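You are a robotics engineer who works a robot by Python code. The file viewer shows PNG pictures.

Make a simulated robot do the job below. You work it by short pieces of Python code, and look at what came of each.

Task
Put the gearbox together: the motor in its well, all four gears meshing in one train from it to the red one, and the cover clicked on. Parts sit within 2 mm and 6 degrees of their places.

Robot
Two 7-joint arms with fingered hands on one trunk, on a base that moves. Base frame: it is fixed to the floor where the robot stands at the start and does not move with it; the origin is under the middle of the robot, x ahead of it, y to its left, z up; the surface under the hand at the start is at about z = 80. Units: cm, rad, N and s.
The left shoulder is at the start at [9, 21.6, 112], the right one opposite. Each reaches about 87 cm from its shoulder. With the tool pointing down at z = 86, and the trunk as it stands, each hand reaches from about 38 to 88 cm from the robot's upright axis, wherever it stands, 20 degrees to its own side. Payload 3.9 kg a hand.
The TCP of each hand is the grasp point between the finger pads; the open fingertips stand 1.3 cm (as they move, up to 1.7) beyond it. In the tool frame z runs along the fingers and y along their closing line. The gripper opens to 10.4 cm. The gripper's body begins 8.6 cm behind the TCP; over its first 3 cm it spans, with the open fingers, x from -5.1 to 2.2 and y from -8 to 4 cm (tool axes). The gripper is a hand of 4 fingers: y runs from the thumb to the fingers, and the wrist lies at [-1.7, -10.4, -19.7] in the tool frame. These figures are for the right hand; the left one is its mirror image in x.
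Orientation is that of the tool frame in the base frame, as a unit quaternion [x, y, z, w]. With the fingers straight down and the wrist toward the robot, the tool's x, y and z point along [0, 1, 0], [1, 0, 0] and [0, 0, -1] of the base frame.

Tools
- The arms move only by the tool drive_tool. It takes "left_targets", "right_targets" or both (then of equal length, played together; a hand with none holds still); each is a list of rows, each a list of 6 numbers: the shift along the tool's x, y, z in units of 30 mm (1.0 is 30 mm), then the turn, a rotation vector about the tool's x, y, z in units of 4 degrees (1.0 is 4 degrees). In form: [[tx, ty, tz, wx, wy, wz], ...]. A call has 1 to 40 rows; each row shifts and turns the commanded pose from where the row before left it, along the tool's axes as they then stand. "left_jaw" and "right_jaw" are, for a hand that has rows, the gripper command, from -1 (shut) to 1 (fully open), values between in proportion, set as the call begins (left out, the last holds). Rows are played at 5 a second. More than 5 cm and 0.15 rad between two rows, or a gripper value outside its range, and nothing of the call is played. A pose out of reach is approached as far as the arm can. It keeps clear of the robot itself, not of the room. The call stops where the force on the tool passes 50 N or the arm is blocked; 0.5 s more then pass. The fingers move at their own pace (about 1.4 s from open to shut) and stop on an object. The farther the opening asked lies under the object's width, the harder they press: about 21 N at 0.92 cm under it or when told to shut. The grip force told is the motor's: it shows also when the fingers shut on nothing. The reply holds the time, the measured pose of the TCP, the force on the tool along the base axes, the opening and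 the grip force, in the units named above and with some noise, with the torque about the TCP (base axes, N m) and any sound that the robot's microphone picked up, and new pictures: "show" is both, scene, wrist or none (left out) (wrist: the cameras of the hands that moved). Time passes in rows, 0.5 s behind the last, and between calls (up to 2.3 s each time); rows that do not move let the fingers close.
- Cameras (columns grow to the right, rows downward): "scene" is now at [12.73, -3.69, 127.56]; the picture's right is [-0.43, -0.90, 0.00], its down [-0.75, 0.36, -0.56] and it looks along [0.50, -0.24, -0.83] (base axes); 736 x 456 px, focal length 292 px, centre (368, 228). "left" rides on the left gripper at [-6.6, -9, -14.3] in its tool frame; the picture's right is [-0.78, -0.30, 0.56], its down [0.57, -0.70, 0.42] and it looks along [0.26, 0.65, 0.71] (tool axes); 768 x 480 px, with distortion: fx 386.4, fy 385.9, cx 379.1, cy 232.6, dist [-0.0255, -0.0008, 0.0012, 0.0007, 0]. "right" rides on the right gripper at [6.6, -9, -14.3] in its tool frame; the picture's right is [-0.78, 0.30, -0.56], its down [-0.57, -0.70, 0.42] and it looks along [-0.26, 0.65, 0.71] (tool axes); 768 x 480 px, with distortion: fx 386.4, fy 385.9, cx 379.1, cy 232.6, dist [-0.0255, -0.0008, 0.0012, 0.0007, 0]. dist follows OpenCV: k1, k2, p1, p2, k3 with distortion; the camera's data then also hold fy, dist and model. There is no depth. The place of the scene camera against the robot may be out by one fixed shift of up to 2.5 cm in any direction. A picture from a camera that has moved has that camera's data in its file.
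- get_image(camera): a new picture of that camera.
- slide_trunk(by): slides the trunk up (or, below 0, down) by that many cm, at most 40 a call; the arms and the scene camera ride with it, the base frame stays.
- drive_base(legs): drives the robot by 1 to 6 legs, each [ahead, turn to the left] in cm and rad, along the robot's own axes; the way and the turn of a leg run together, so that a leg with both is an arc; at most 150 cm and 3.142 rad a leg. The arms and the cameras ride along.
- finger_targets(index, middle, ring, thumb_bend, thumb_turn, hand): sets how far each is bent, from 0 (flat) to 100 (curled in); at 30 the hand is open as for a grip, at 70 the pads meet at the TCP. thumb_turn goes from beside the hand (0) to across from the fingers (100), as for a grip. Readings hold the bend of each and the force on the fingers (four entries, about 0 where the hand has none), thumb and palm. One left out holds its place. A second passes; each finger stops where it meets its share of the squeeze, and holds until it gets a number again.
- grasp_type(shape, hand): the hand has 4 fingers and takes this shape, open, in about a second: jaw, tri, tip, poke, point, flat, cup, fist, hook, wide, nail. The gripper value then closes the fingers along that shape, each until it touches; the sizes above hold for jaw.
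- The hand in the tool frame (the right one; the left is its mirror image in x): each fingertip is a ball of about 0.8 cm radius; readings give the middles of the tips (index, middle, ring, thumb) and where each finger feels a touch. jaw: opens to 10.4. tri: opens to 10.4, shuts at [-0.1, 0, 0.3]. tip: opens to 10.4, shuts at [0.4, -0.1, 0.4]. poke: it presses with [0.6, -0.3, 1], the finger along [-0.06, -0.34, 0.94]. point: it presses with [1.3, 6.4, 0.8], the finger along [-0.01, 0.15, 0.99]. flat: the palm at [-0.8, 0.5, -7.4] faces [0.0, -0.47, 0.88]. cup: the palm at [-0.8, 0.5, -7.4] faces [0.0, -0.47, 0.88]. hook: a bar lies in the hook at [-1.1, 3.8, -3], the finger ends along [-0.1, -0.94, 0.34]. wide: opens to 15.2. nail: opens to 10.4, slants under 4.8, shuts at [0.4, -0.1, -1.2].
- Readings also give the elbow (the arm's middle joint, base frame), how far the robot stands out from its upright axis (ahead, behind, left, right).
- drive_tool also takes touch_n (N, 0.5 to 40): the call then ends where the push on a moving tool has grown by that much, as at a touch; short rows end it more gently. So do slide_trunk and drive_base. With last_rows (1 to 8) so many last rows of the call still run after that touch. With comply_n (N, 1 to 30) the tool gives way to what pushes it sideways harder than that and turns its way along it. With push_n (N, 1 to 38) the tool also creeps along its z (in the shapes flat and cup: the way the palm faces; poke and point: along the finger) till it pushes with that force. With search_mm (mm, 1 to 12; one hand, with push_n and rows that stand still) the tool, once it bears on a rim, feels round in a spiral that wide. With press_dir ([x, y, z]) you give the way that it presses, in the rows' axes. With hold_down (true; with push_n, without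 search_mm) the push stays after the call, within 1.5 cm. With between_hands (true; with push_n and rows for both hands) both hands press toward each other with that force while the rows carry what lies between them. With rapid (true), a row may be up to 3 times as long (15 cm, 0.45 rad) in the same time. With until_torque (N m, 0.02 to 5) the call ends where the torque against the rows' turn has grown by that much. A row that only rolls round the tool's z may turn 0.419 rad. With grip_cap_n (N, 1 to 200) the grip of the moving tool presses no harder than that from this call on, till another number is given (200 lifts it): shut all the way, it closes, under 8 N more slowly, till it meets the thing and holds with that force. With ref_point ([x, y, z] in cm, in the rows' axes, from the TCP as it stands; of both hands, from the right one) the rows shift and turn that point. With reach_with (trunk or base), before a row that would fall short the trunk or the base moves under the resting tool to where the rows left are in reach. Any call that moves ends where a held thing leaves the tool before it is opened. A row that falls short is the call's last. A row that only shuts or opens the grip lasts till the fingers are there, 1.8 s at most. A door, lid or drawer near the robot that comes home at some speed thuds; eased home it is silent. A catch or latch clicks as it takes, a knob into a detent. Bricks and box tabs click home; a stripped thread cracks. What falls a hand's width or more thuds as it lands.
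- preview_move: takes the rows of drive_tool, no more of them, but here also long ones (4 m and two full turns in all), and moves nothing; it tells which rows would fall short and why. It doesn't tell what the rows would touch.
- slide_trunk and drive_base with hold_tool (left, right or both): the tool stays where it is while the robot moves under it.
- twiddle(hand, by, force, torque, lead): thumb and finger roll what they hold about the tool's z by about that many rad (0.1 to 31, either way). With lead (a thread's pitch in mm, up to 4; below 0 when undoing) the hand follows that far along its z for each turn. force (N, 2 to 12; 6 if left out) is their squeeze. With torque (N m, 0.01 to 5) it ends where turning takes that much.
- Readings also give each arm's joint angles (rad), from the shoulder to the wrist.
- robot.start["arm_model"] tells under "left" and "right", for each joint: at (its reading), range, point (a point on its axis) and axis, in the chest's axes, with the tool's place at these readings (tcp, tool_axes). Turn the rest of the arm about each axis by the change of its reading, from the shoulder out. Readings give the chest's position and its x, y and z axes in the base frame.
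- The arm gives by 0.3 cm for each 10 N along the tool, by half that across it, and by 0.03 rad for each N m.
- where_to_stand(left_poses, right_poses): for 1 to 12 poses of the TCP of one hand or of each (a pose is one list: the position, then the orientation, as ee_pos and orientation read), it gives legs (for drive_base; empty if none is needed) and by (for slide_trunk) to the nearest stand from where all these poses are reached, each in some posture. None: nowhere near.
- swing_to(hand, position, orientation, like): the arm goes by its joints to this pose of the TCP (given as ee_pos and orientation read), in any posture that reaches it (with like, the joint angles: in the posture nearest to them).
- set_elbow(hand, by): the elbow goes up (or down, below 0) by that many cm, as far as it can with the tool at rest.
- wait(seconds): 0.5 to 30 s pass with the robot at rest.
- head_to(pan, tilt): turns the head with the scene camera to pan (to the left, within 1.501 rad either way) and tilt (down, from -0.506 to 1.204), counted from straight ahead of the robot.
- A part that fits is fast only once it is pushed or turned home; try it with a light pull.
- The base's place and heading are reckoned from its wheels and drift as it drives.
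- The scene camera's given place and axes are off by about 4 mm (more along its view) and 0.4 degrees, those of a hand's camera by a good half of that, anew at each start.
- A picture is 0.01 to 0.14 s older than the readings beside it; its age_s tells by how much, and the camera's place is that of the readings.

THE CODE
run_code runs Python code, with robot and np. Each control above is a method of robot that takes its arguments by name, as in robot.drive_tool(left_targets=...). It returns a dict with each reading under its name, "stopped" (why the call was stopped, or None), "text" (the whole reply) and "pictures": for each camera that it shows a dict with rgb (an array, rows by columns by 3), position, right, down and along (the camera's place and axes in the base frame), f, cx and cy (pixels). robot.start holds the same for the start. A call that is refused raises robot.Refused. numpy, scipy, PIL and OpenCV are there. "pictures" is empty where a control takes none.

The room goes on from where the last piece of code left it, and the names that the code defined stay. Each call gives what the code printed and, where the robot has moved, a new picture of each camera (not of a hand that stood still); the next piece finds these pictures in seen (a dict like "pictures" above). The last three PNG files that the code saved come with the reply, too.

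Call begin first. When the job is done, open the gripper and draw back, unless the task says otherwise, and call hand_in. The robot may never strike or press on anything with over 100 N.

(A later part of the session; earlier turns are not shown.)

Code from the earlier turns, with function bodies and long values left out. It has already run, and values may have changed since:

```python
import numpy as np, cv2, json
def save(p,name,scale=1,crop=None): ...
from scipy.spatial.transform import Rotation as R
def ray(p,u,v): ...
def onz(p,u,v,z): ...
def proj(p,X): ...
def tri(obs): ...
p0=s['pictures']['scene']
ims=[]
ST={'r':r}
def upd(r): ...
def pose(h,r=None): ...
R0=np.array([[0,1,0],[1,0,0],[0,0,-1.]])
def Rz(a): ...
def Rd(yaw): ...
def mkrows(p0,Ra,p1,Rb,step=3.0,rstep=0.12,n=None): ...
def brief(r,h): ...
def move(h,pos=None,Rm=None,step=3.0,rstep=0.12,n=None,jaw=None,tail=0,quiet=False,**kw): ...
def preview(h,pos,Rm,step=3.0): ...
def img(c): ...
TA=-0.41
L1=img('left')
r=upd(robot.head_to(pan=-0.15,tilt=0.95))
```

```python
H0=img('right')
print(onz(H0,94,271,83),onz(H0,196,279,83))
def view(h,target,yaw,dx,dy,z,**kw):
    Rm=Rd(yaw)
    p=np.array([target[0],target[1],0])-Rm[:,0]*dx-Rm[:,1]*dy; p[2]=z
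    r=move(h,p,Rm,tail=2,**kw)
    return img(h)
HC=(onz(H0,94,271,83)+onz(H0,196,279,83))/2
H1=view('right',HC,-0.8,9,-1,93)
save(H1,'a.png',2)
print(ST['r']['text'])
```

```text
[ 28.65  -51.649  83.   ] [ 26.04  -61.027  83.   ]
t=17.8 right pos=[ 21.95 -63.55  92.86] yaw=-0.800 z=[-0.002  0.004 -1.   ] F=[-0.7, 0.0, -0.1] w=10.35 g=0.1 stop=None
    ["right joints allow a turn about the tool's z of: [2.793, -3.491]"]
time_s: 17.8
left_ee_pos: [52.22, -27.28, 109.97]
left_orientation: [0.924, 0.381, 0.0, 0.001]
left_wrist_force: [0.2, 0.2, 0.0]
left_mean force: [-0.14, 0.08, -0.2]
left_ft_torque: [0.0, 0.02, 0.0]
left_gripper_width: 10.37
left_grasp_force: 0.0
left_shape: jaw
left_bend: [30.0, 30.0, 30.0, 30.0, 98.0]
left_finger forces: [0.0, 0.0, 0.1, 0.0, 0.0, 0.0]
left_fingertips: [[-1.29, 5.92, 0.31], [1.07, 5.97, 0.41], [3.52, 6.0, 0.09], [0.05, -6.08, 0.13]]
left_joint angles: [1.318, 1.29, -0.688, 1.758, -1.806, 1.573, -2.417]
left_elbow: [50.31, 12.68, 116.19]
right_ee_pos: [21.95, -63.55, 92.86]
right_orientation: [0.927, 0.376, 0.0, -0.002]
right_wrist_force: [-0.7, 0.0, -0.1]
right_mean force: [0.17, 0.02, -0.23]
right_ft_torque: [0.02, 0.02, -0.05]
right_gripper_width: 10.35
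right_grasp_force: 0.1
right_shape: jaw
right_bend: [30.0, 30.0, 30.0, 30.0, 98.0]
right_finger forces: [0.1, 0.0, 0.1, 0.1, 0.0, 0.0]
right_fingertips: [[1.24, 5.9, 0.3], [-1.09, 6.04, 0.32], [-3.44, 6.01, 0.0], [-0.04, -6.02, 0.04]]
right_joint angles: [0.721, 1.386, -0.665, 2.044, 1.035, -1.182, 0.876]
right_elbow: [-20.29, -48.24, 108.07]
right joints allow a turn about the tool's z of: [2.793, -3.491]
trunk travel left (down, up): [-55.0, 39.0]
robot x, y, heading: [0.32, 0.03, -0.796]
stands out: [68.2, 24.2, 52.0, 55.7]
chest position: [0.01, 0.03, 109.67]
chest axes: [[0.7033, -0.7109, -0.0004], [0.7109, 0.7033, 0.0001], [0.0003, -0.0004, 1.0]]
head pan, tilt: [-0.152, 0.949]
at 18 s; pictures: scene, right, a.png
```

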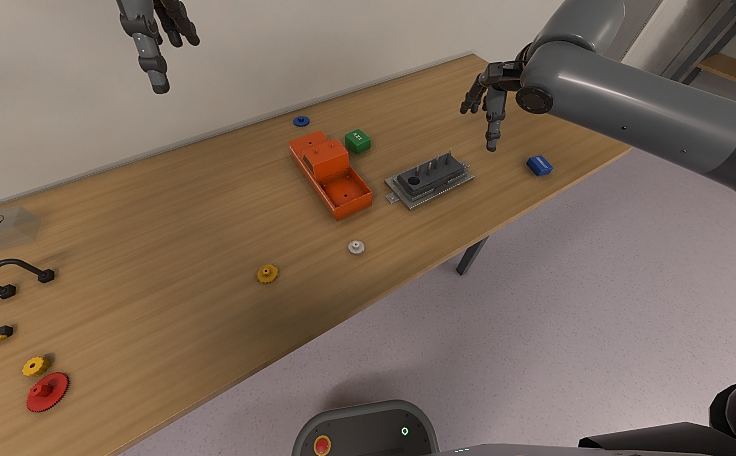

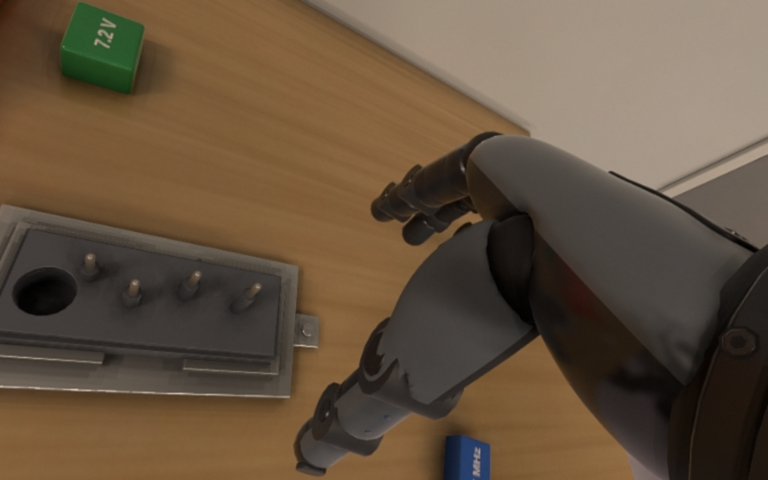

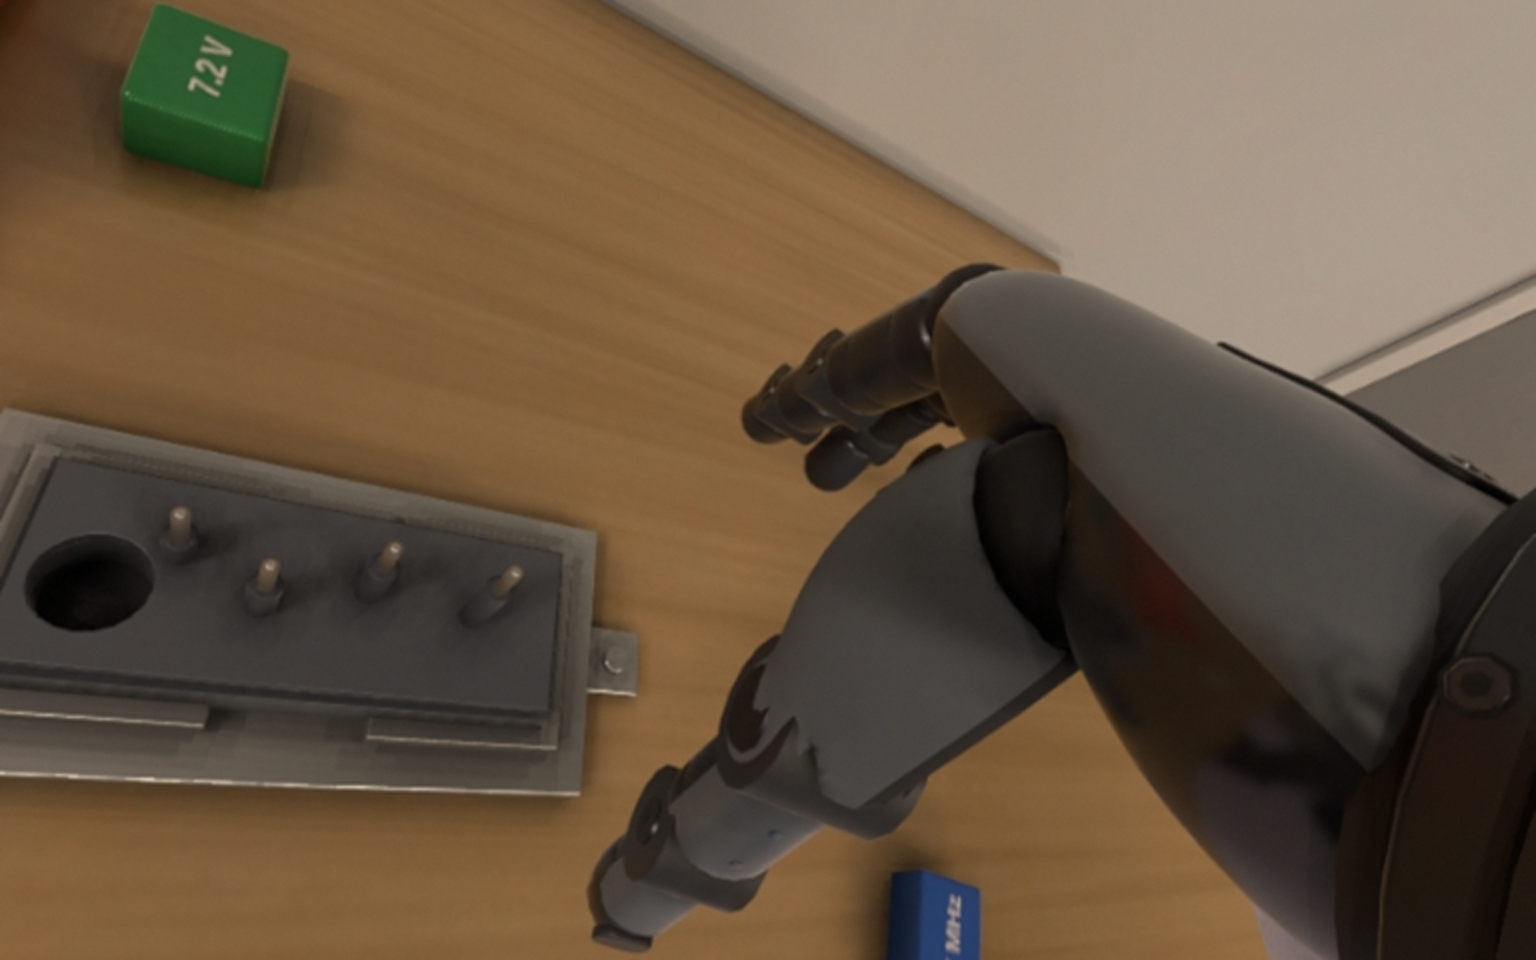

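```python
def grab(h):
    p=img(h); p=dict(p); p['tool']=pose(h); p['hand']=h; return p
H1['tool']=pose('right')
def view(h,target,yaw,dx,dy,z,**kw):
    Rm=Rd(yaw)
    p=np.array([target[0],target[1],0])-Rm[:,0]*dx-Rm[:,1]*dy; p[2]=z
    r=move(h,p,Rm,tail=3,**kw)
    return grab(h)
HV=[H1]
for yaw,dx,dy,z in [(-0.3,5,2,93),(0.5,5,2,94),(-1.5,6,1,93),(-2.3,6,2,93)]:
    HV.append(view('right',HC,yaw,dx,dy,z))
    print(ST['r']['right_joint angles'],ST['r']['right_elbow'])
save(np.vstack([np.hstack([HV[1]['rgb'],HV[2]['rgb']]),np.hstack([HV[3]['rgb'],HV[4]['rgb']])]),'a.png')
for p in HV:
    t,Rm=p['tool'];print(Rm.T@(p['position']-t),Rm.T@p['along'],Rm.T@p['right'])
```

```text
t=19.4 right pos=[ 23.76 -60.4   93.23] yaw=-0.301 z=[ 0.004 -0.005 -1.   ] F=[0.9, -0.1, 0.6] w=10.35 g=0.1 stop=None
    ["right joints allow a turn about the tool's z of: [3.142, -3.142]"]
[0.763, 1.401, -0.646, 2.011, 1.368, -1.037, 0.309] [-20.42, -48.7, 108.54]
t=21.5 right pos=[ 27.87 -61.66  93.98] yaw=0.507 z=[-0.004 -0.002 -1.   ] F=[-0.6, -0.6, 0.2] w=10.35 g=0.0 stop=None
    ["right joints allow a turn about the tool's z of: [3.84, -1.047]"]
[1.011, 1.059, -0.627, 1.464, 1.806, -1.414, -0.756] [-10.09, -50.46, 106.26]
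t=25.6 right pos=[ 21.38 -55.71  93.05] yaw=-1.507 z=[ 0.002  0.004 -1.   ] F=[0.4, 0.0, -0.3] w=10.35 g=0.0 stop=None
    ["right joints allow a turn about the tool's z of: [1.222, -4.538]"]
[0.89, 1.225, -0.829, 2.238, 0.85, -1.82, 1.759] [-15.38, -49.79, 106.06]
t=27.7 right pos=[ 24.24 -50.8   92.85] yaw=-2.299 z=[ 0.004 -0.006 -1.   ] F=[0.2, 0.2, -0.4] w=10.35 g=0.0 stop=None
    ["right joints allow a turn about the tool's z of: [0.349, -5.585]"]
[1.527, 1.031, -1.421, 2.019, 1.445, -2.011, 2.763] [-4.37, -49.9, 116.48]
[  6.682  -9.21  -14.136] [-0.266  0.649  0.713] [-0.775  0.295 -0.559]
[  6.621  -8.935 -13.967] [-0.265  0.648  0.714] [-0.775  0.297 -0.557]
[  6.643  -8.953 -14.122] [-0.268  0.649  0.712] [-0.775  0.294 -0.559]
[  6.689  -9.038 -14.11 ] [-0.265  0.65   0.712] [-0.777  0.292 -0.557]
[  6.686  -9.028 -14.128] [-0.266  0.648  0.714] [-0.775  0.296 -0.557]
at 28 s; pictures: scene, right, a.png
```

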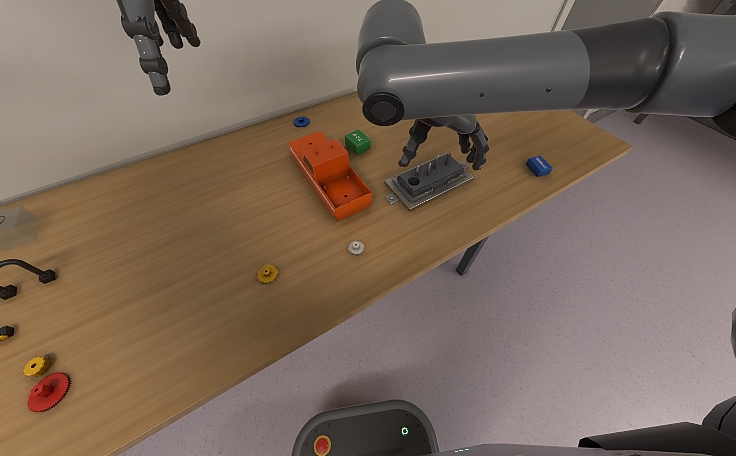

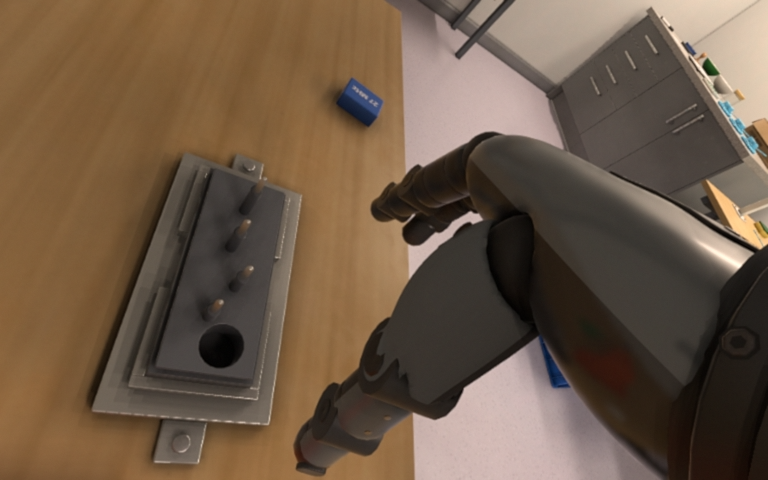

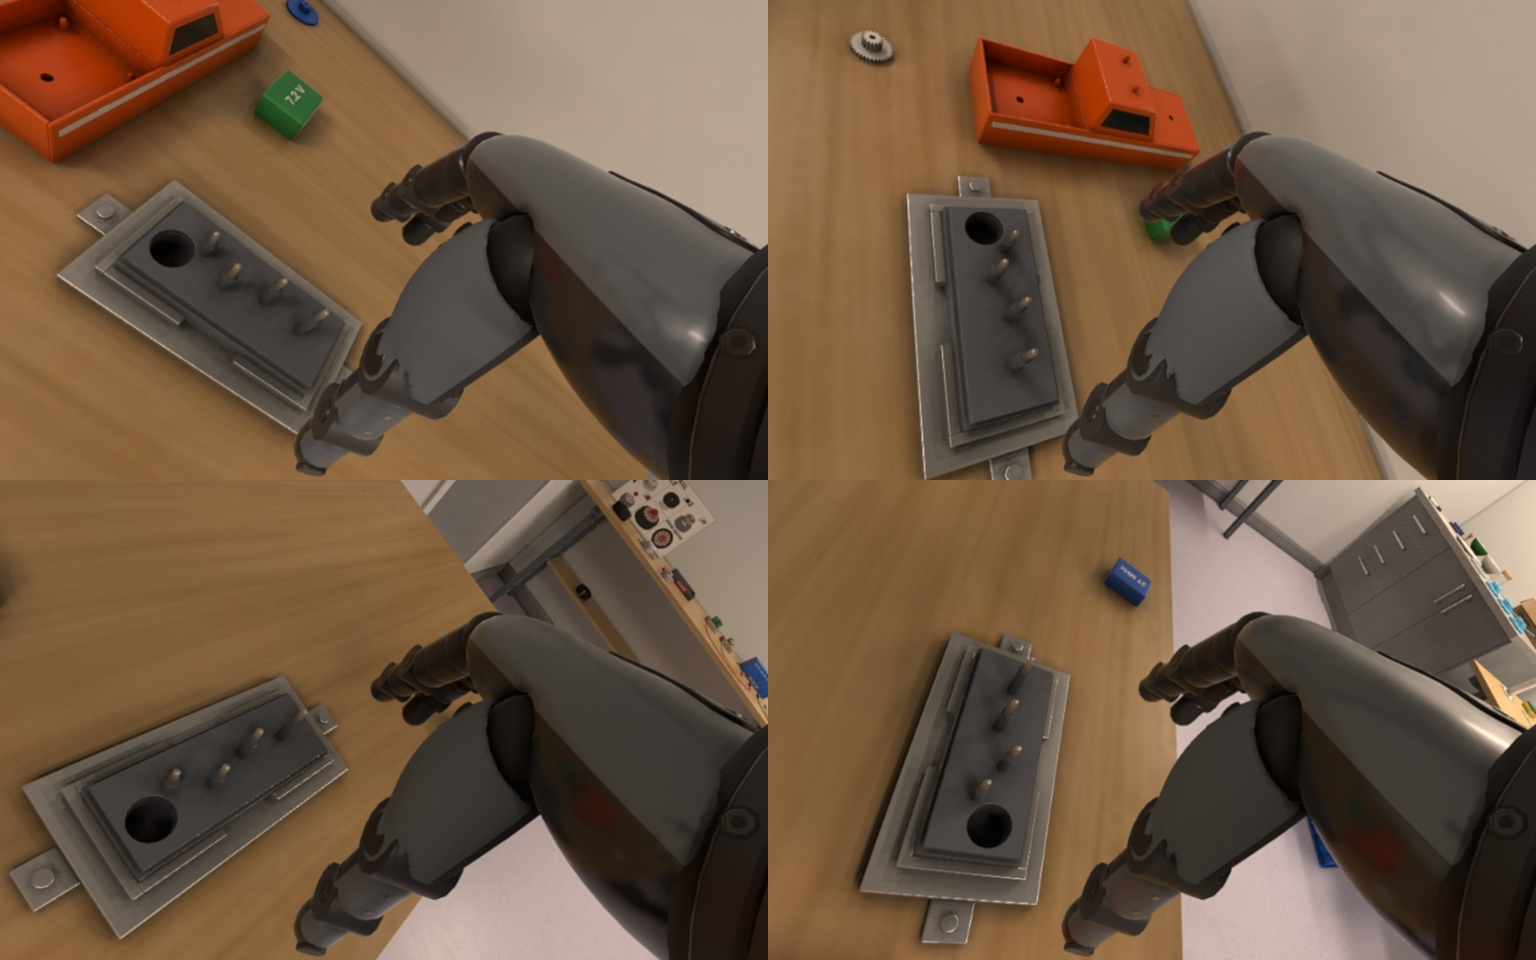

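```python
def zoom(p,c,half=(60,45),scale=6,marks=None,grid=10,gain=1.0,gamma=1.0):
    im=p['rgb'] if isinstance(p,dict) else p
    x0=int(round(c[0]-half[0]));y0=int(round(c[1]-half[1]))
    W,Hh=2*half[0],2*half[1]
    M=np.array([[scale,0,(-x0+0.5)*scale-0.5],[0,scale,(-y0+0.5)*scale-0.5]],float)
    z=cv2.warpAffine(im,M,(int(W*scale),int(Hh*scale)),flags=cv2.INTER_CUBIC)
    if gain!=1.0 or gamma!=1.0: z=np.clip(255*(np.clip(z/255.*gain,0,1))**gamma,0,255).astype(np.uint8)
    z=np.ascontiguousarray(z)
    f=lambda u,v:(int(round(((u-x0+0.5)*scale-0.5)*16)),int(round(((v-y0+0.5)*scale-0.5)*16)))
    if grid:
        for u in range((x0//grid+1)*grid,x0+W,grid):
            x=f(u,0)[0]//16;cv2.line(z,(x,0),(x,8),(255,255,0),1)
            if u%(2*grid)==0: cv2.putText(z,str(u),(x-12,20),cv2.FONT_HERSHEY_SIMPLEX,0.4,(255,255,0),1)
        for v in range((y0//grid+1)*grid,y0+Hh,grid):
            y=f(0,v)[1]//16;cv2.line(z,(0,y),(8,y),(255,255,0),1)
            if v%(2*grid)==0: cv2.putText(z,str(v),(10,y+4),cv2.FONT_HERSHEY_SIMPLEX,0.4,(255,255,0),1)
    for m in (marks or []):
        col=(0,255,0)
        if isinstance(m,tuple) and len(m)==2 and isinstance(m[1],tuple) and len(m[1])==3: m,col=m
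        m=np.array(m,float)
        if m.ndim==1: cv2.circle(z,f(*m),24,col,-1,cv2.LINE_AA,4)
        else: cv2.polylines(z,[np.array([f(*q) for q in m],np.int32)],False,col,1,cv2.LINE_AA,4)
    return z
def tile(ims,nc):
    h=max(i.shape[0] for i in ims);w=max(i.shape[1] for i in ims)
    ims=[np.pad(i,((0,h-i.shape[0]+2),(0,w-i.shape[1]+2),(0,0))) for i in ims]
    while len(ims)%nc: ims.append(np.zeros_like(ims[0]))
    return np.vstack([np.hstack(ims[i:i+nc]) for i in range(0,len(ims),nc)])
def circ(c,r,n=48,ax=None):
    a=np.linspace(0,2*np.pi,n+1); P=np.stack([np.cos(a)*r,np.sin(a)*r,0*a],1)
    if ax is not None:
        ax=np.array(ax,float)/np.linalg.norm(ax); Rr=R.align_vectors([ax],[[0,0,1]])[0].as_matrix(); P=P@Rr.T
    return P+np.array(c,float)
wells=[(45,291),(172,248),(984-768,228),(151,819-480),(989-768,826-480)]
Xw,e=tri([(p,*uv) for p,uv in zip(HV,wells)]);print(Xw,e)
tips=[[(90,257),(135,283),(197,275),(257,287)],[(217,233),(236,268),(284,283),(325,313)],[(1015-768,232),(1004-768,262),(1028-768,300),(1034-768,351)],[(177,292),(227,287),(259,252),(302,233)],[(987-768,303),(1018-768,268),(1016-768,222),(1028-768,184)]]
for j in range(4):
    print(tri([(p,*t[j]) for p,t in zip(HV,tips)]))
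save(tile([zoom(HV[1],(255,275),(110,75),4,gain=1.6),zoom(HV[2],(235,290),(80,90),4,gain=1.6)],2),'a.png')
save(tile([zoom(HV[3],(215,295),(110,80),4,gain=1.6),zoom(HV[4],(230,275),(70,105),4,gain=1.6)],2),'b.png')
```

```text
[ 28.514 -51.863  82.919] [0.18140860141807608, 0.15128551311545785, 0.24306823851492237, 0.2348225073230668, 0.3247171059532252]
(array([ 28.96 , -53.752,  85.667]), [0.16308455268705485, 0.12131235674111752, 0.2755277974675432, 0.21997052968486489, 0.30176581995589224])
(array([ 27.088, -55.35 ,  86.082]), [0.18200096334495242, 0.22487614958978003, 0.24553879484384553, 0.2335088245945825, 0.36225194279719997])
(array([ 26.878, -58.094,  86.535]), [0.17237535767839132, 0.18894648990534796, 0.1682710972025681, 0.21947432618535376, 0.33926725777177413])
(array([ 25.586, -60.828,  86.747]), [0.07797860531745801, 0.09501986837435303, 0.21656413869899693, 0.19207888972599807, 0.19603078234523308])
at 28 s; pictures: a.png, b.png
```

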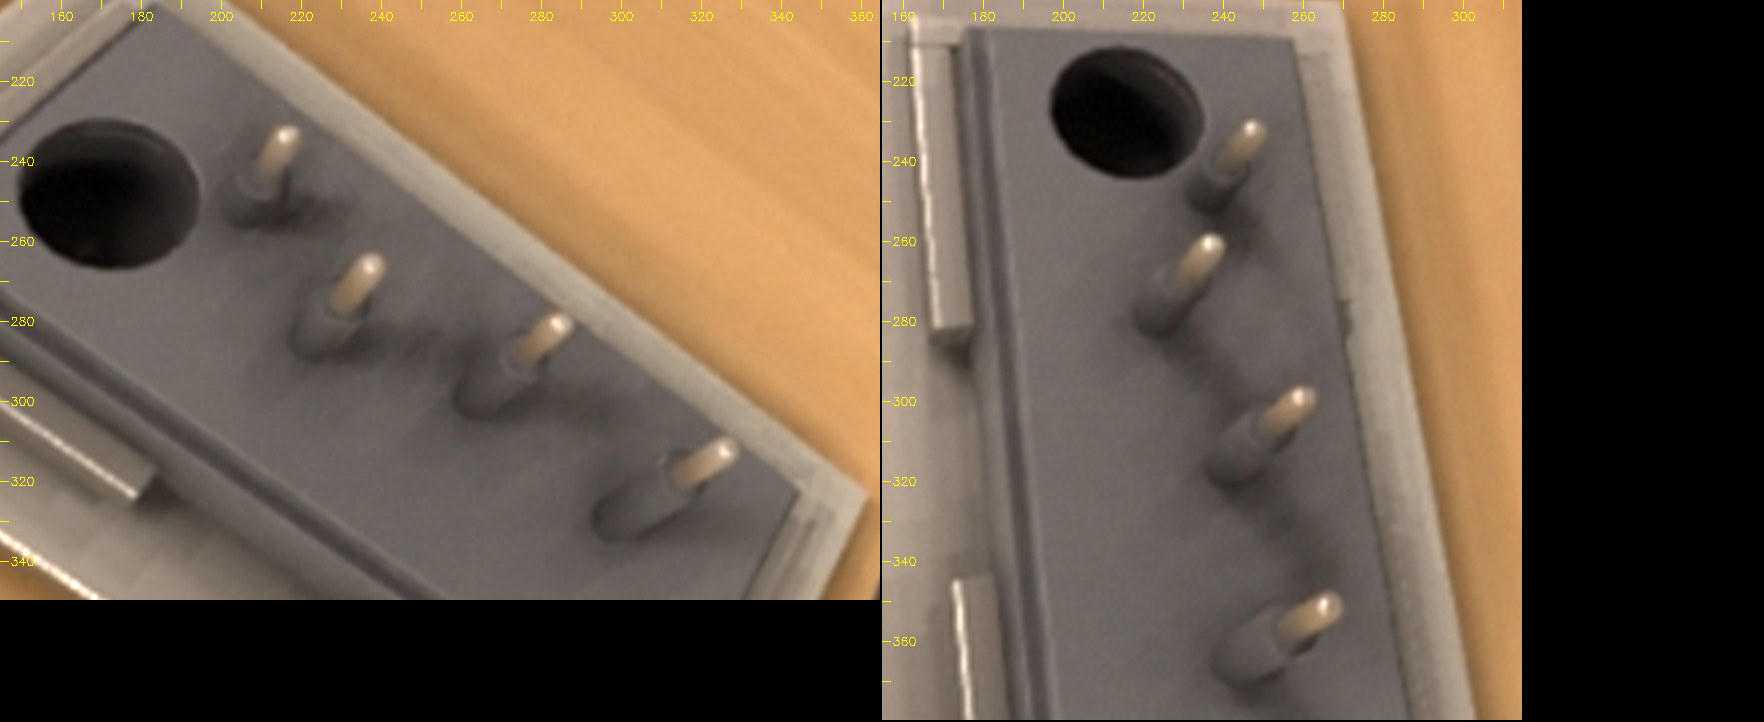

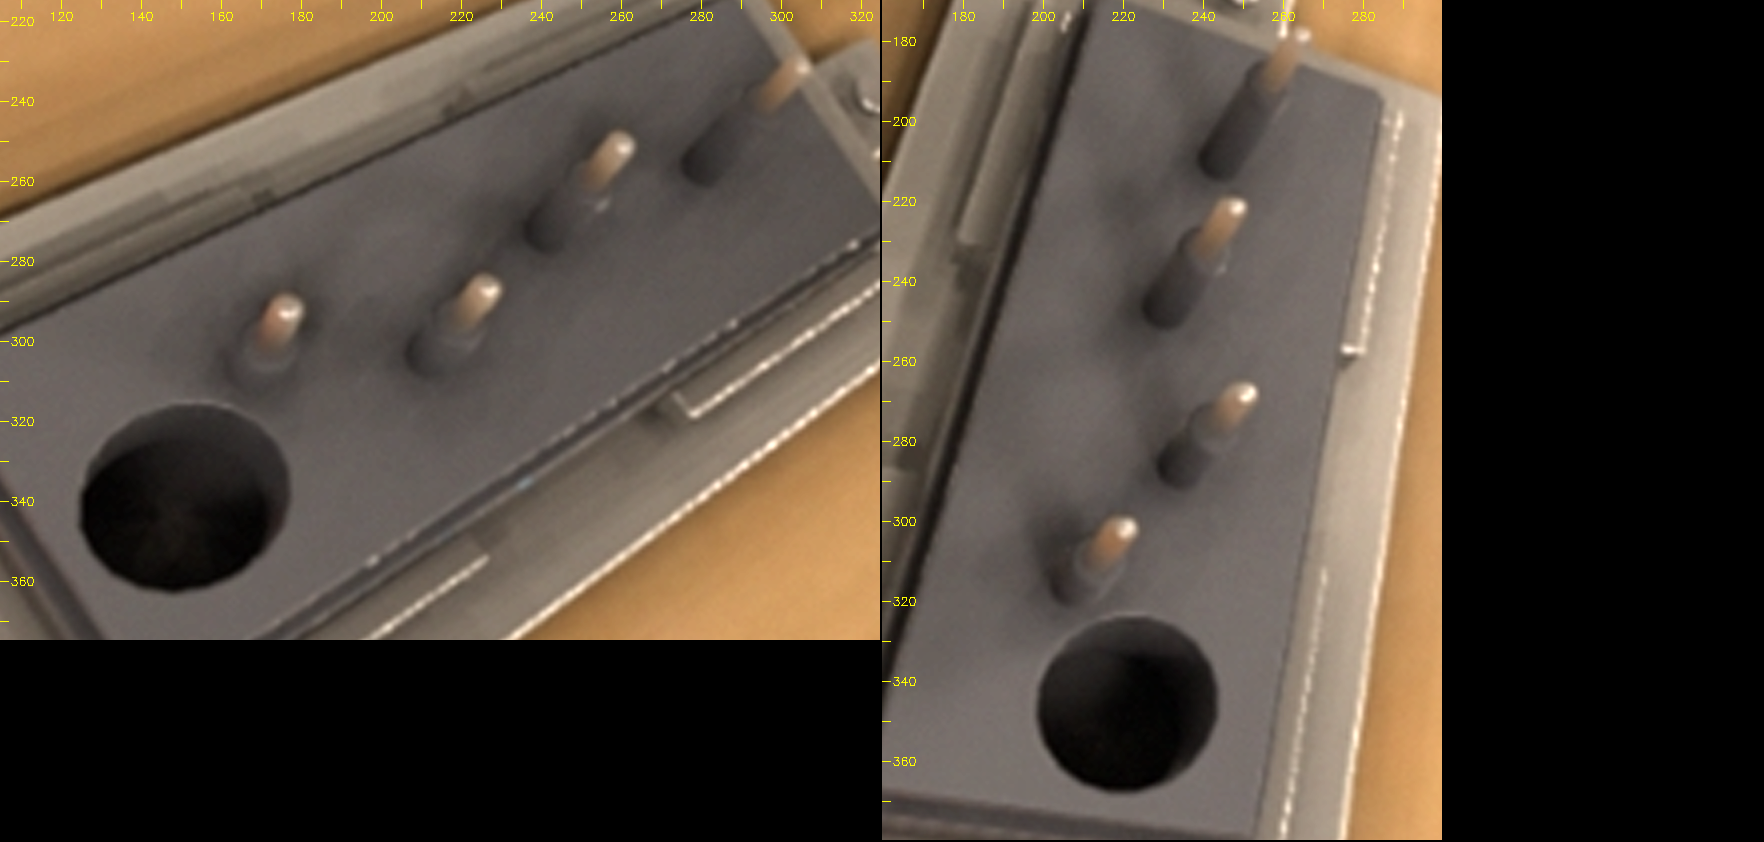

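```python
from scipy.optimize import least_squares
from scipy.ndimage import map_coordinates, gaussian_filter
def edgepts(im,uv,rng=4,sign=0):
    # uv closed curve; returns subpixel edge points along outward normals
    uv=np.array(uv)[:-1]; t=np.roll(uv,-1,0)-np.roll(uv,1,0); n=np.stack([t[:,1],-t[:,0]],1); n/=np.linalg.norm(n,axis=1)[:,None]
    if np.mean(np.sum(n*(uv-uv.mean(0)),1))<0: n=-n
    ss=np.arange(-rng,rng+.01,0.1); out=[];st=[]
    g=gaussian_filter(im.astype(float),0.6)
    for q,m in zip(uv,n):
        P=q+ss[:,None]*m; v=map_coordinates(g,[P[:,1],P[:,0]],order=3,mode='nearest',prefilter=False)
        d=np.gradient(v); d=d*sign if sign else np.abs(d)
        i=np.argmax(d); out.append(P[i]); st.append(d[i]*10)
    return np.array(out),np.array(st)
gray=lambda p:p['rgb'].astype(float).mean(2)
rims=[]
for p,uv in zip(HV,wells):
    c=onz(p,*uv,82.9); E,st=edgepts(gray(p),proj(p,circ(c,1.3,36)),4,1); rims.append(E)
tips[1:]=[[(216.1,234.4),(237.6,266.4),(284.1,281.1),(325.6,312.6)],[(247.1,233.1),(236.6,261.6),(259.1,299.9),(266.1,351.1)],[(176.4,291.9),(225.9,286.9),(259.6,251.1),(303.6,232.4)],[(219.9,302.1),(249.9,268.4),(247.1,222.4),(263.6,178.9)]]
tips[0]=[(89.8,257.8),(134.5,284),(196.5,275.5),(256.5,287.5)]
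CM={'right':(np.array([6.66,-9.03,-14.1]),)}
def nomR(p):
    return np.stack([p['right'],p['down'],p['along']],1)
Rc0=R.from_matrix([p['tool'][1].T@nomR(p) for p in HV]).mean().as_matrix()
def cal(p,x,mode='cam'):
    q=dict(p)
    if mode=='cam': Rc=R.from_matrix(nomR(p)).as_matrix(); t=np.array(p['position'],float)
    else: Rc=p['tool'][1]@Rc0; t=p['tool'][0]+p['tool'][1]@CM['right'][0]
    q['position']=t+Rc@x[:3]; Rn=Rc@R.from_rotvec(x[3:6]).as_matrix()
    q['right'],q['down'],q['along']=Rn.T
    return q
def res(x,mode):
    out=[x[:3]/0.25*0.5,x[3:6]/0.005*0.5]
    for p,E,t in zip(HV,rims,tips):
        q=cal(p,x,mode)
        for j in range(4): out.append(proj(q,x[10+3*j:13+3*j])-t[j])
        P=np.array([onz(q,*e,x[8]) for e in E]); out.append((np.linalg.norm(P[:,:2]-x[6:8],axis=1)-x[9])*16*0.4)
    return np.concatenate(out)
x0=np.r_[np.zeros(6),Xw,1.3,28.96,-53.75,85.67,27.09,-55.35,86.08,26.88,-58.09,86.5,25.59,-60.83,86.75]
for mode in('cam','tool'):
    so=least_squares(res,x0,args=(mode,),loss='soft_l1'); x=so.x
    print(mode,so.cost,x[:3],x[3:6],x[6:10]);print(x[10:].reshape(4,3))
    print(np.array([[proj(cal(p,x,mode),x[10+3*j:13+3*j])-t[j] for j in range(4)] for p,t in zip(HV,tips)]).reshape(5,8))
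```

```text
cam 11.72990208107662 [ 0.241 -0.09   0.322] [-0.009  0.002  0.009] [ 28.389 -52.126  83.521   1.23 ]
[[ 28.778 -53.982  86.056]
 [ 26.984 -55.491  86.559]
 [ 26.723 -58.15   87.013]
 [ 25.326 -60.755  87.541]]
[[ 0.09  -0.248  0.117 -0.882 -0.011 -1.03  -0.08  -1.251]
 [ 0.664 -0.414  0.205 -0.234  0.563 -0.343  0.665 -0.59 ]
 [-0.644 -0.217 -0.772 -0.004 -1.01   0.194 -1.427  0.416]
 [ 0.505  1.743  0.664  1.053  0.303  1.408  0.64   0.292]
 [-0.728 -0.101 -0.568  0.006 -0.31  -0.07  -0.22   0.69 ]]
tool 6.925768165991082 [ 0.278  0.17  -0.086] [ 0.006  0.002 -0.006] [ 28.287 -51.999  83.232   1.26 ]
[[ 28.739 -53.886  85.805]
 [ 26.927 -55.468  86.308]
 [ 26.715 -58.205  86.774]
 [ 25.33  -60.908  87.31 ]]
[[-0.297  0.212  0.024 -0.115  0.225 -0.342  0.358 -0.381]
 [ 0.128  0.52  -0.416  0.653 -0.242  0.441 -0.376  0.111]
 [ 0.231 -0.668  0.152 -0.534  0.083 -0.337 -0.231 -0.075]
 [ 0.662 -0.202  0.823 -0.482  0.484  0.033  0.793 -0.695]
 [-0.581  0.183 -0.456  0.417 -0.288  0.301 -0.236  1.191]]
at 28 s; pictures: none, as the robot has not moved
```

```python
XC=so.x[:6].copy(); WELL=so.x[6:9].copy(); PINS=so.x[10:].reshape(4,3).copy()
def C(p): return cal(p,XC,'tool') if p.get('hand','right')=='right' else p
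r=move('right',[22,-52,99],Rd(-0.8))
r=move('left',[62,-8,110],Rd(-0.6))
print(onz(C(HV[2]),104,49,80.3))
W0=onz(C(HV[2]),104,49,80.3)
WV=[view('right',W0,-0.3,6,-2,96)]
WV.append(view('right',W0,0.3,5,0,92))
save(tile([zoom(p,proj(C(p),W0),(50,45),8) for p in WV],2),'a.png')
```

```text
t=30.8 right pos=[ 22.02 -52.05  98.92] yaw=-0.796 z=[ 0.004  0.002 -1.   ] F=[-0.1, -0.3, 0.5] w=10.35 g=0.1 stop=None
    ["right joints allow a turn about the tool's z of: [1.92, -3.84]"]
t=32.9 left pos=[ 62.14  -7.97 110.09] yaw=-0.603 z=[ 0.004 -0.003 -1.   ] F=[0.2, 0.1, 0.6] w=10.37 g=0.0 stop=None
    ["left joints allow a turn about the tool's z of: [0.175, -1.047]"]
[ 28.835 -33.564  80.3  ]
t=34.8 right pos=[ 28.6  -39.85  96.15] yaw=-0.307 z=[-0.005 -0.004 -1.   ] F=[0.6, 0.2, 0.0] w=10.35 g=0.1 stop=None
    ["right joints allow a turn about the tool's z of: [2.618, -3.84]"]
t=36.6 right pos=[ 30.51 -38.41  91.96] yaw=0.304 z=[ 0.007  0.002 -1.   ] F=[-0.5, -0.5, -0.2] w=10.35 g=0.0 stop=None
    ["right joints allow a turn about the tool's z of: [2.443, -3.316]"]
at 37 s; pictures: scene, right, left, a.png
```

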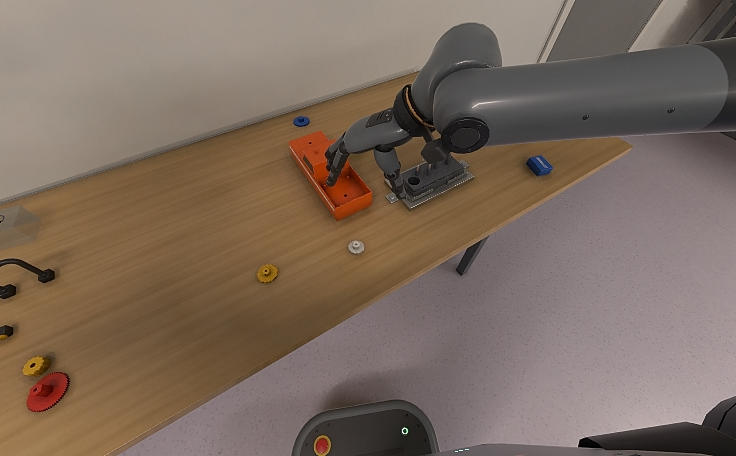

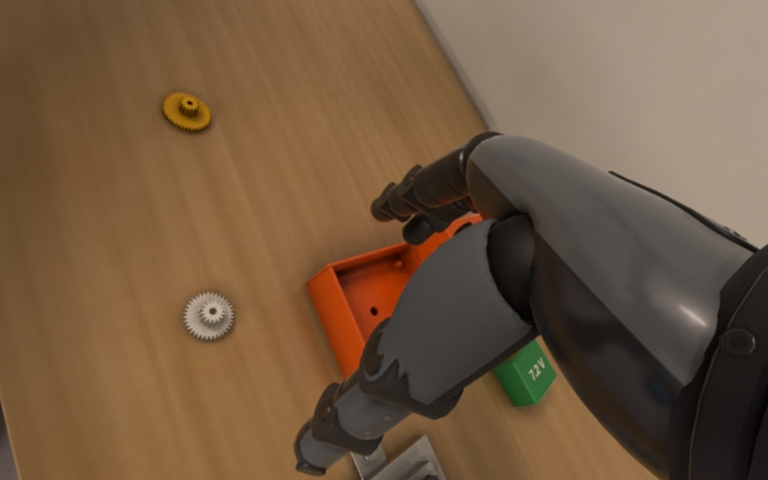

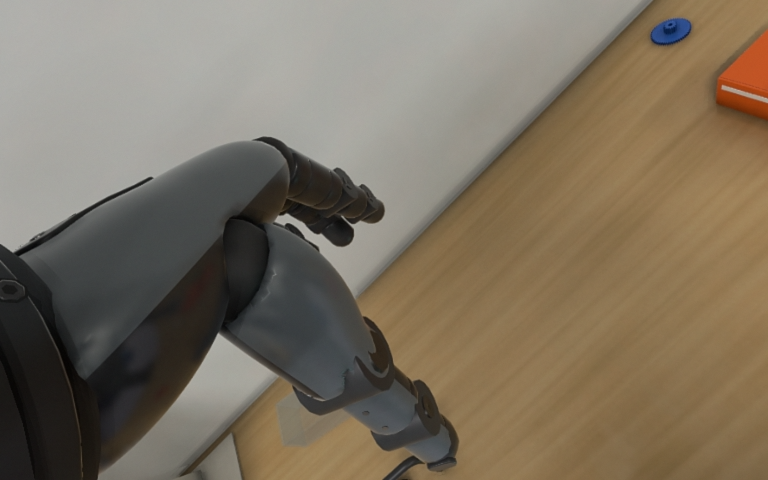

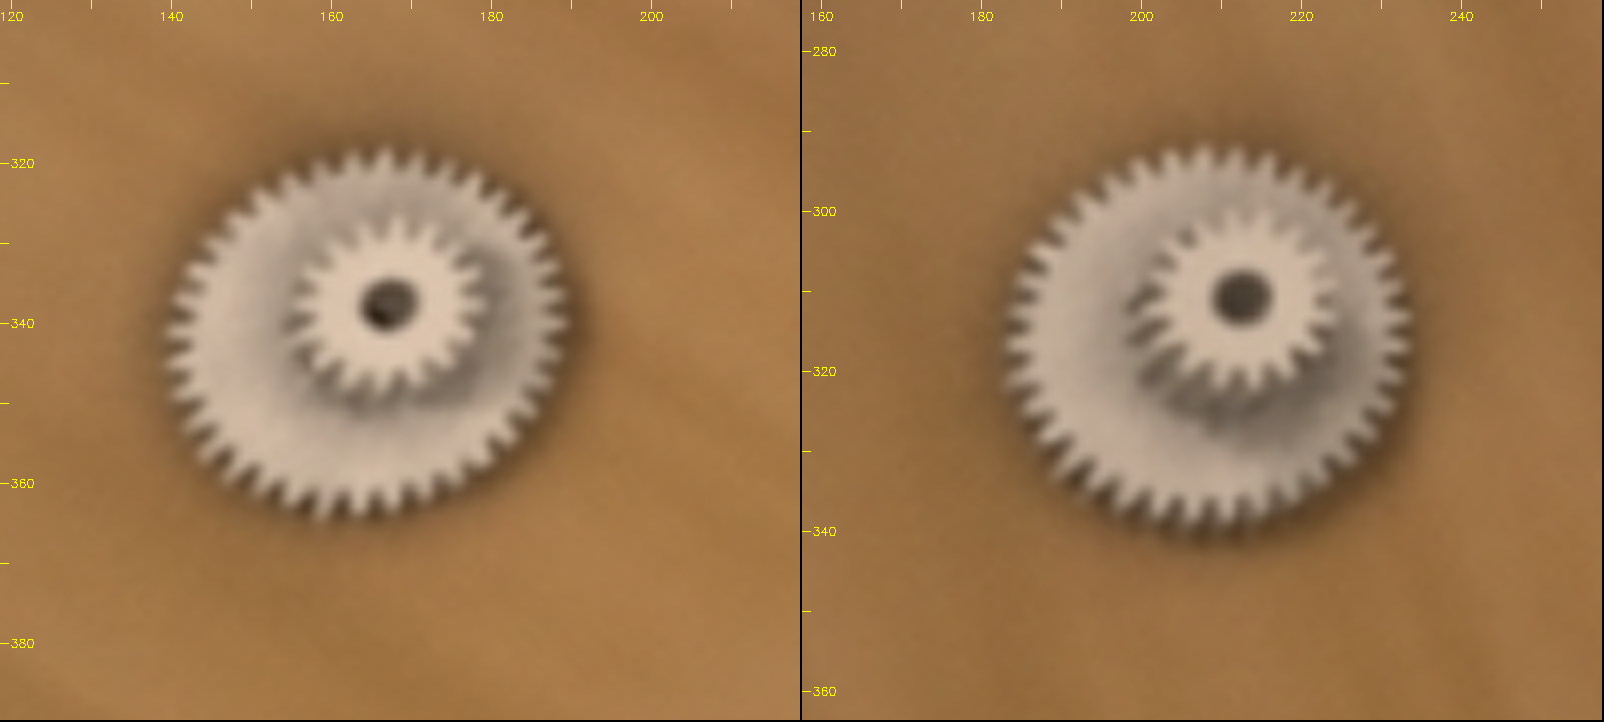

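```python
def teeth(p,c,r,ch=None,nmin=8,nmax=80):
    n=720; uv=proj(p,circ(c,r,n))[:-1]
    im=p['rgb'].astype(float).mean(2) if ch is None else p['rgb'].astype(float)@np.array(ch)
    v=map_coordinates(im,[uv[:,1],uv[:,0]],order=3); F=np.fft.rfft(v-v.mean())/n*2
    k=nmin+np.argmax(np.abs(F[nmin:nmax]))
    return k,round(float(abs(F[k])),2),round(float(np.degrees(-np.angle(F[k])/k)),1)
Y0=onz(C(WV[1]),187,112,80.4);print(Y0)
YV=[view('right',Y0,0.3,6,-1,90)]
YV.append(view('right',Y0,-0.9,4,4,90))
Wt,e=tri([(C(WV[0]),167.2,337.7),(C(WV[1]),212.6,310.8),(C(HV[2]),104.5,37.5)]);print(Wt,e)
save(tile([zoom(p,proj(C(p),Y0),(50,45),8) for p in YV]+[zoom(HV[2],(104,49),(50,45),8)],2),'a.png')
```

```text
[ 38.054 -19.661  80.4  ]
t=38.9 right pos=[ 41.04 -24.84  89.85] yaw=0.297 z=[-0.01 -0.   -1.  ] F=[-0.5, 0.3, -0.7] w=10.35 g=0.0 stop=None
    ["right joints allow a turn about the tool's z of: [2.443, -3.316]"]
t=41.6 right pos=[ 32.24 -19.29  90.08] yaw=-0.898 z=[ 0.004  0.001 -1.   ] F=[0.1, -0.1, -0.5] w=10.35 g=0.1 stop=None
    ["right joints allow a turn about the tool's z of: [0.698, -5.061]"]
[ 29.005 -33.31   81.242] [0.055623968057031924, 0.08818799420979957, 0.08022603235977477]
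at 42 s; pictures: scene, right, a.png
```

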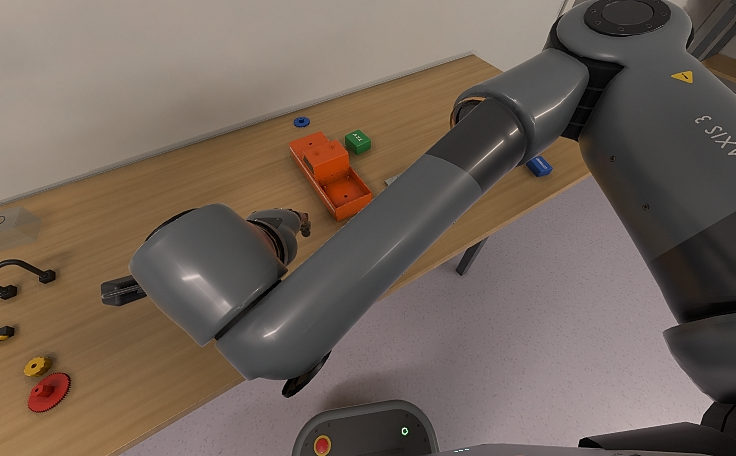

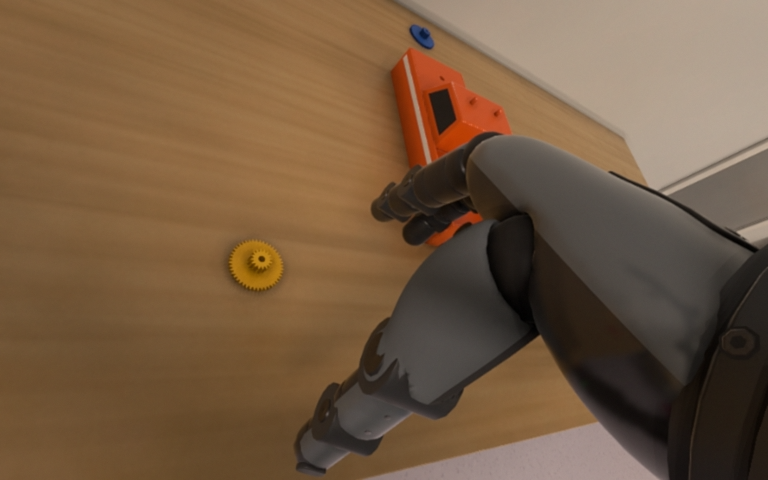

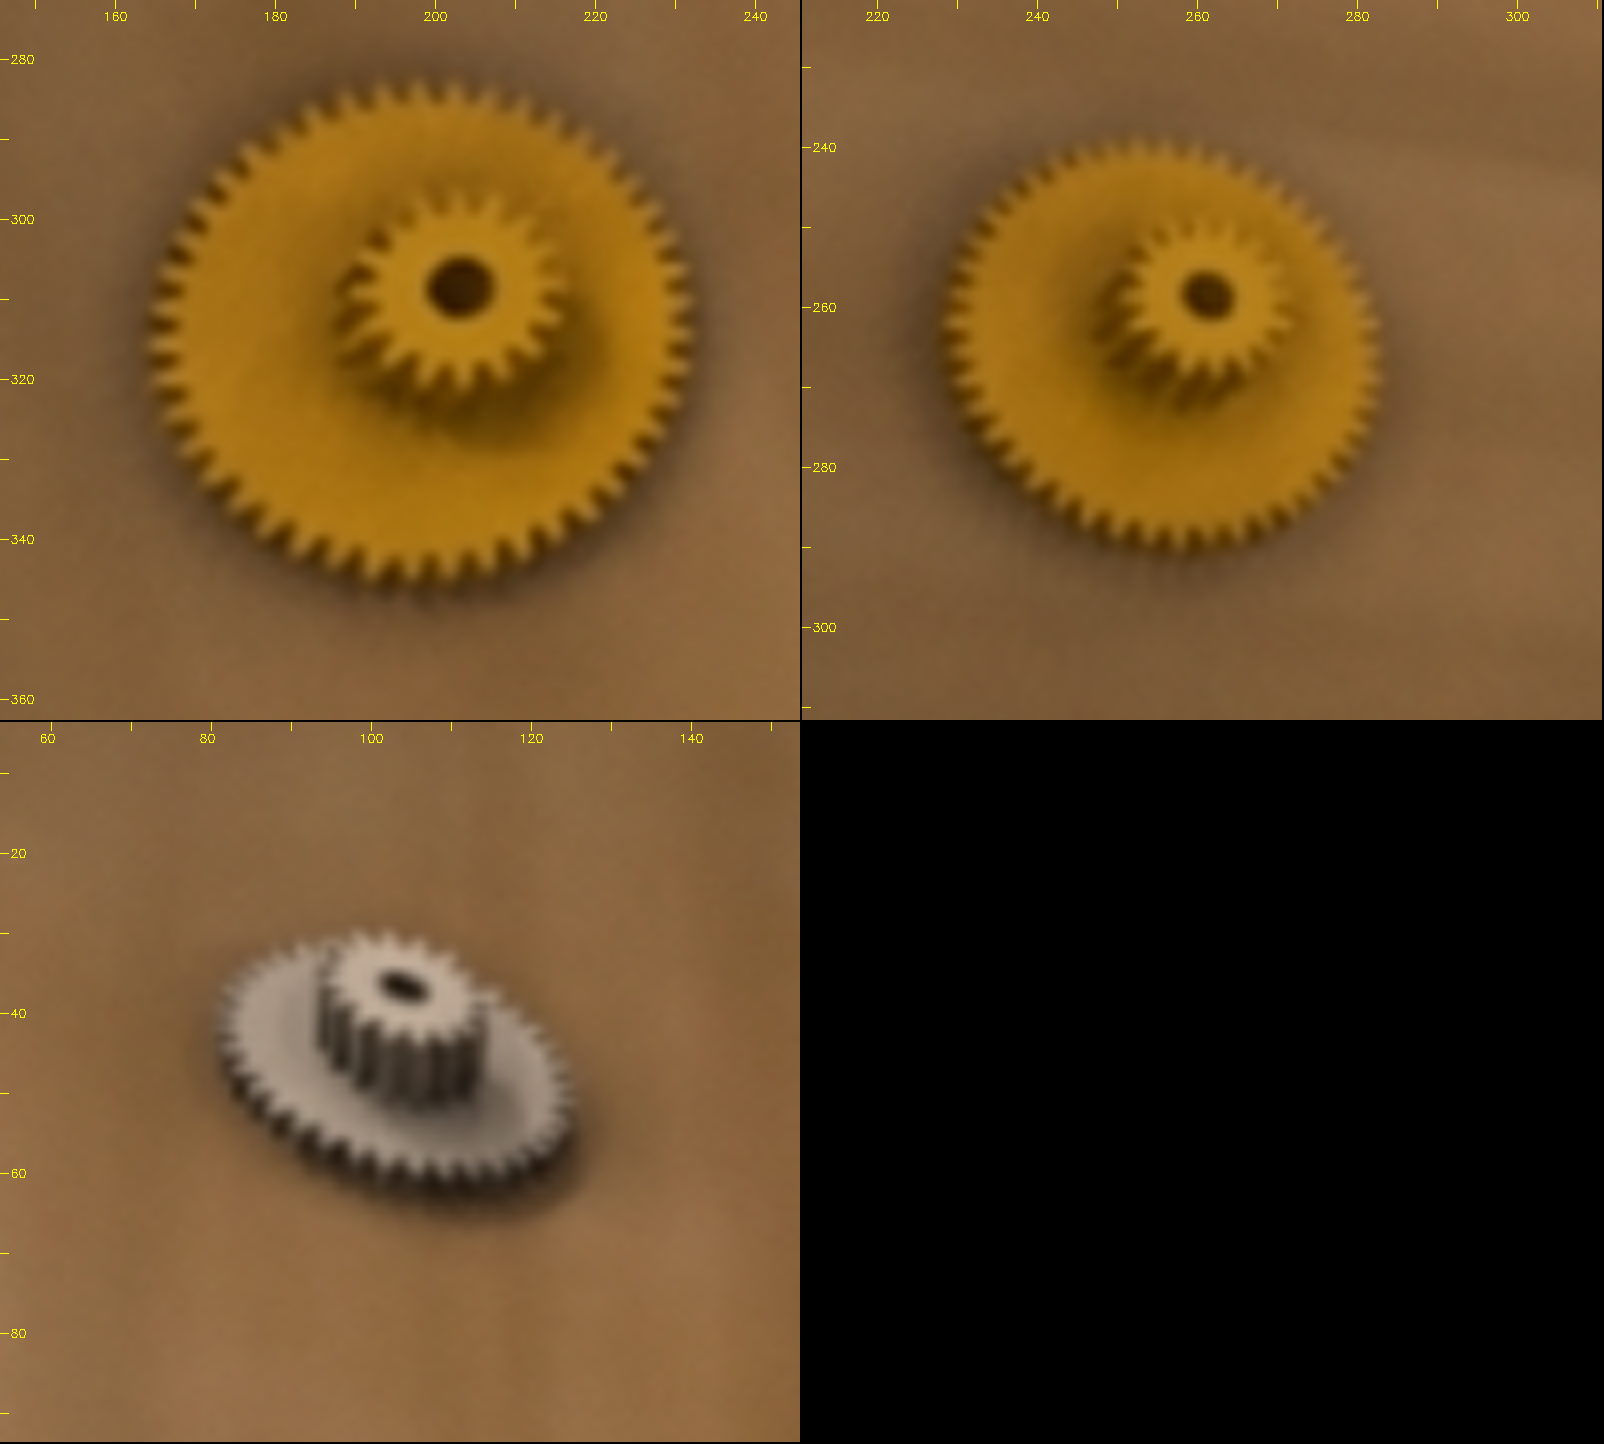

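```python
Yt,e=tri([(C(YV[0]),203.1,308.5),(C(YV[1]),261.3,258.6),(C(WV[1]),189.7,103.5)]);print(Yt,e)
def gearfit(p,top_uv,ztop,rr,dzs=np.arange(0.5,1.2,0.05),ch=None):
    q=C(p); c=onz(q,*top_uv,ztop); best=[]
    for dz in dzs:
        for r_ in rr:
            k,a,ph=teeth(q,c-[0,0,dz],r_,ch,20); best.append((a,k,round(dz,2),round(r_,2),ph))
    best.sort(reverse=True)
    pin=sorted([(teeth(q,c,r_,ch,8,25)[1],teeth(q,c,r_,ch,8,25)[0],round(r_,2)) for r_ in np.arange(0.35,0.8,0.03)],reverse=True)
    return best[:3],pin[:2]
print(gearfit(WV[1],(212.6,310.8),Wt[2],np.arange(1.3,1.8,0.03)))
print(gearfit(HV[2],(104.2,36.8),Wt[2],np.arange(1.3,1.8,0.03)))
print(gearfit(YV[0],(203.1,308.5),Yt[2],np.arange(1.5,2.2,0.03)))
print(gearfit(YV[1],(261.3,258.6),Yt[2],np.arange(1.5,2.2,0.03)))
Bt,e=tri([(C(YV[1]),425.5,33),(C(HV[1]),303.5,5.5)]);print(Bt,e)
save(tile([zoom(YV[1],(422,36),(30,25),10),zoom(H0,(90,32),(30,25),10)],2),'a.png')
```

```text
[ 38.383 -19.493  81.115] [0.06518057196182094, 0.04288173970341, 0.1059307969772308]
([(28.15, np.int64(36), np.float64(0.9), np.float64(1.45), 4.1), (27.7, np.int64(36), np.float64(0.85), np.float64(1.45), 4.1), (27.0, np.int64(36), np.float64(0.9), np.float64(1.42), 4.1)], [(23.5, np.int64(16), np.float64(0.65)), (22.72, np.int64(16), np.float64(0.62))])
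([(10.96, np.int64(36), np.float64(0.9), np.float64(1.45), 4.2), (10.47, np.int64(36), np.float64(0.9), np.float64(1.48), 4.2), (10.11, np.int64(36), np.float64(0.9), np.float64(1.42), 4.2)], [(13.54, np.int64(16), np.float64(0.65)), (13.07, np.int64(16), np.float64(0.68))])
([(22.54, np.int64(44), np.float64(0.9), np.float64(1.77), -3.0), (21.51, np.int64(44), np.float64(0.85), np.float64(1.77), -3.0), (21.23, np.int64(44), np.float64(0.9), np.float64(1.8), -3.0)], [(18.79, np.int64(16), np.float64(0.65)), (18.65, np.int64(16), np.float64(0.62))])
([(13.66, np.int64(44), np.float64(0.9), np.float64(1.77), -2.8), (13.35, np.int64(44), np.float64(0.9), np.float64(1.8), -2.8), (12.34, np.int64(44), np.float64(0.9), np.float64(1.74), -2.8)], [(13.32, np.int64(16), np.float64(0.65)), (12.73, np.int64(16), np.float64(0.62))])
[ 65.1   -55.22   81.277] [0.11316624269130594, 0.1131662426913116]
at 42 s; pictures: a.png
```

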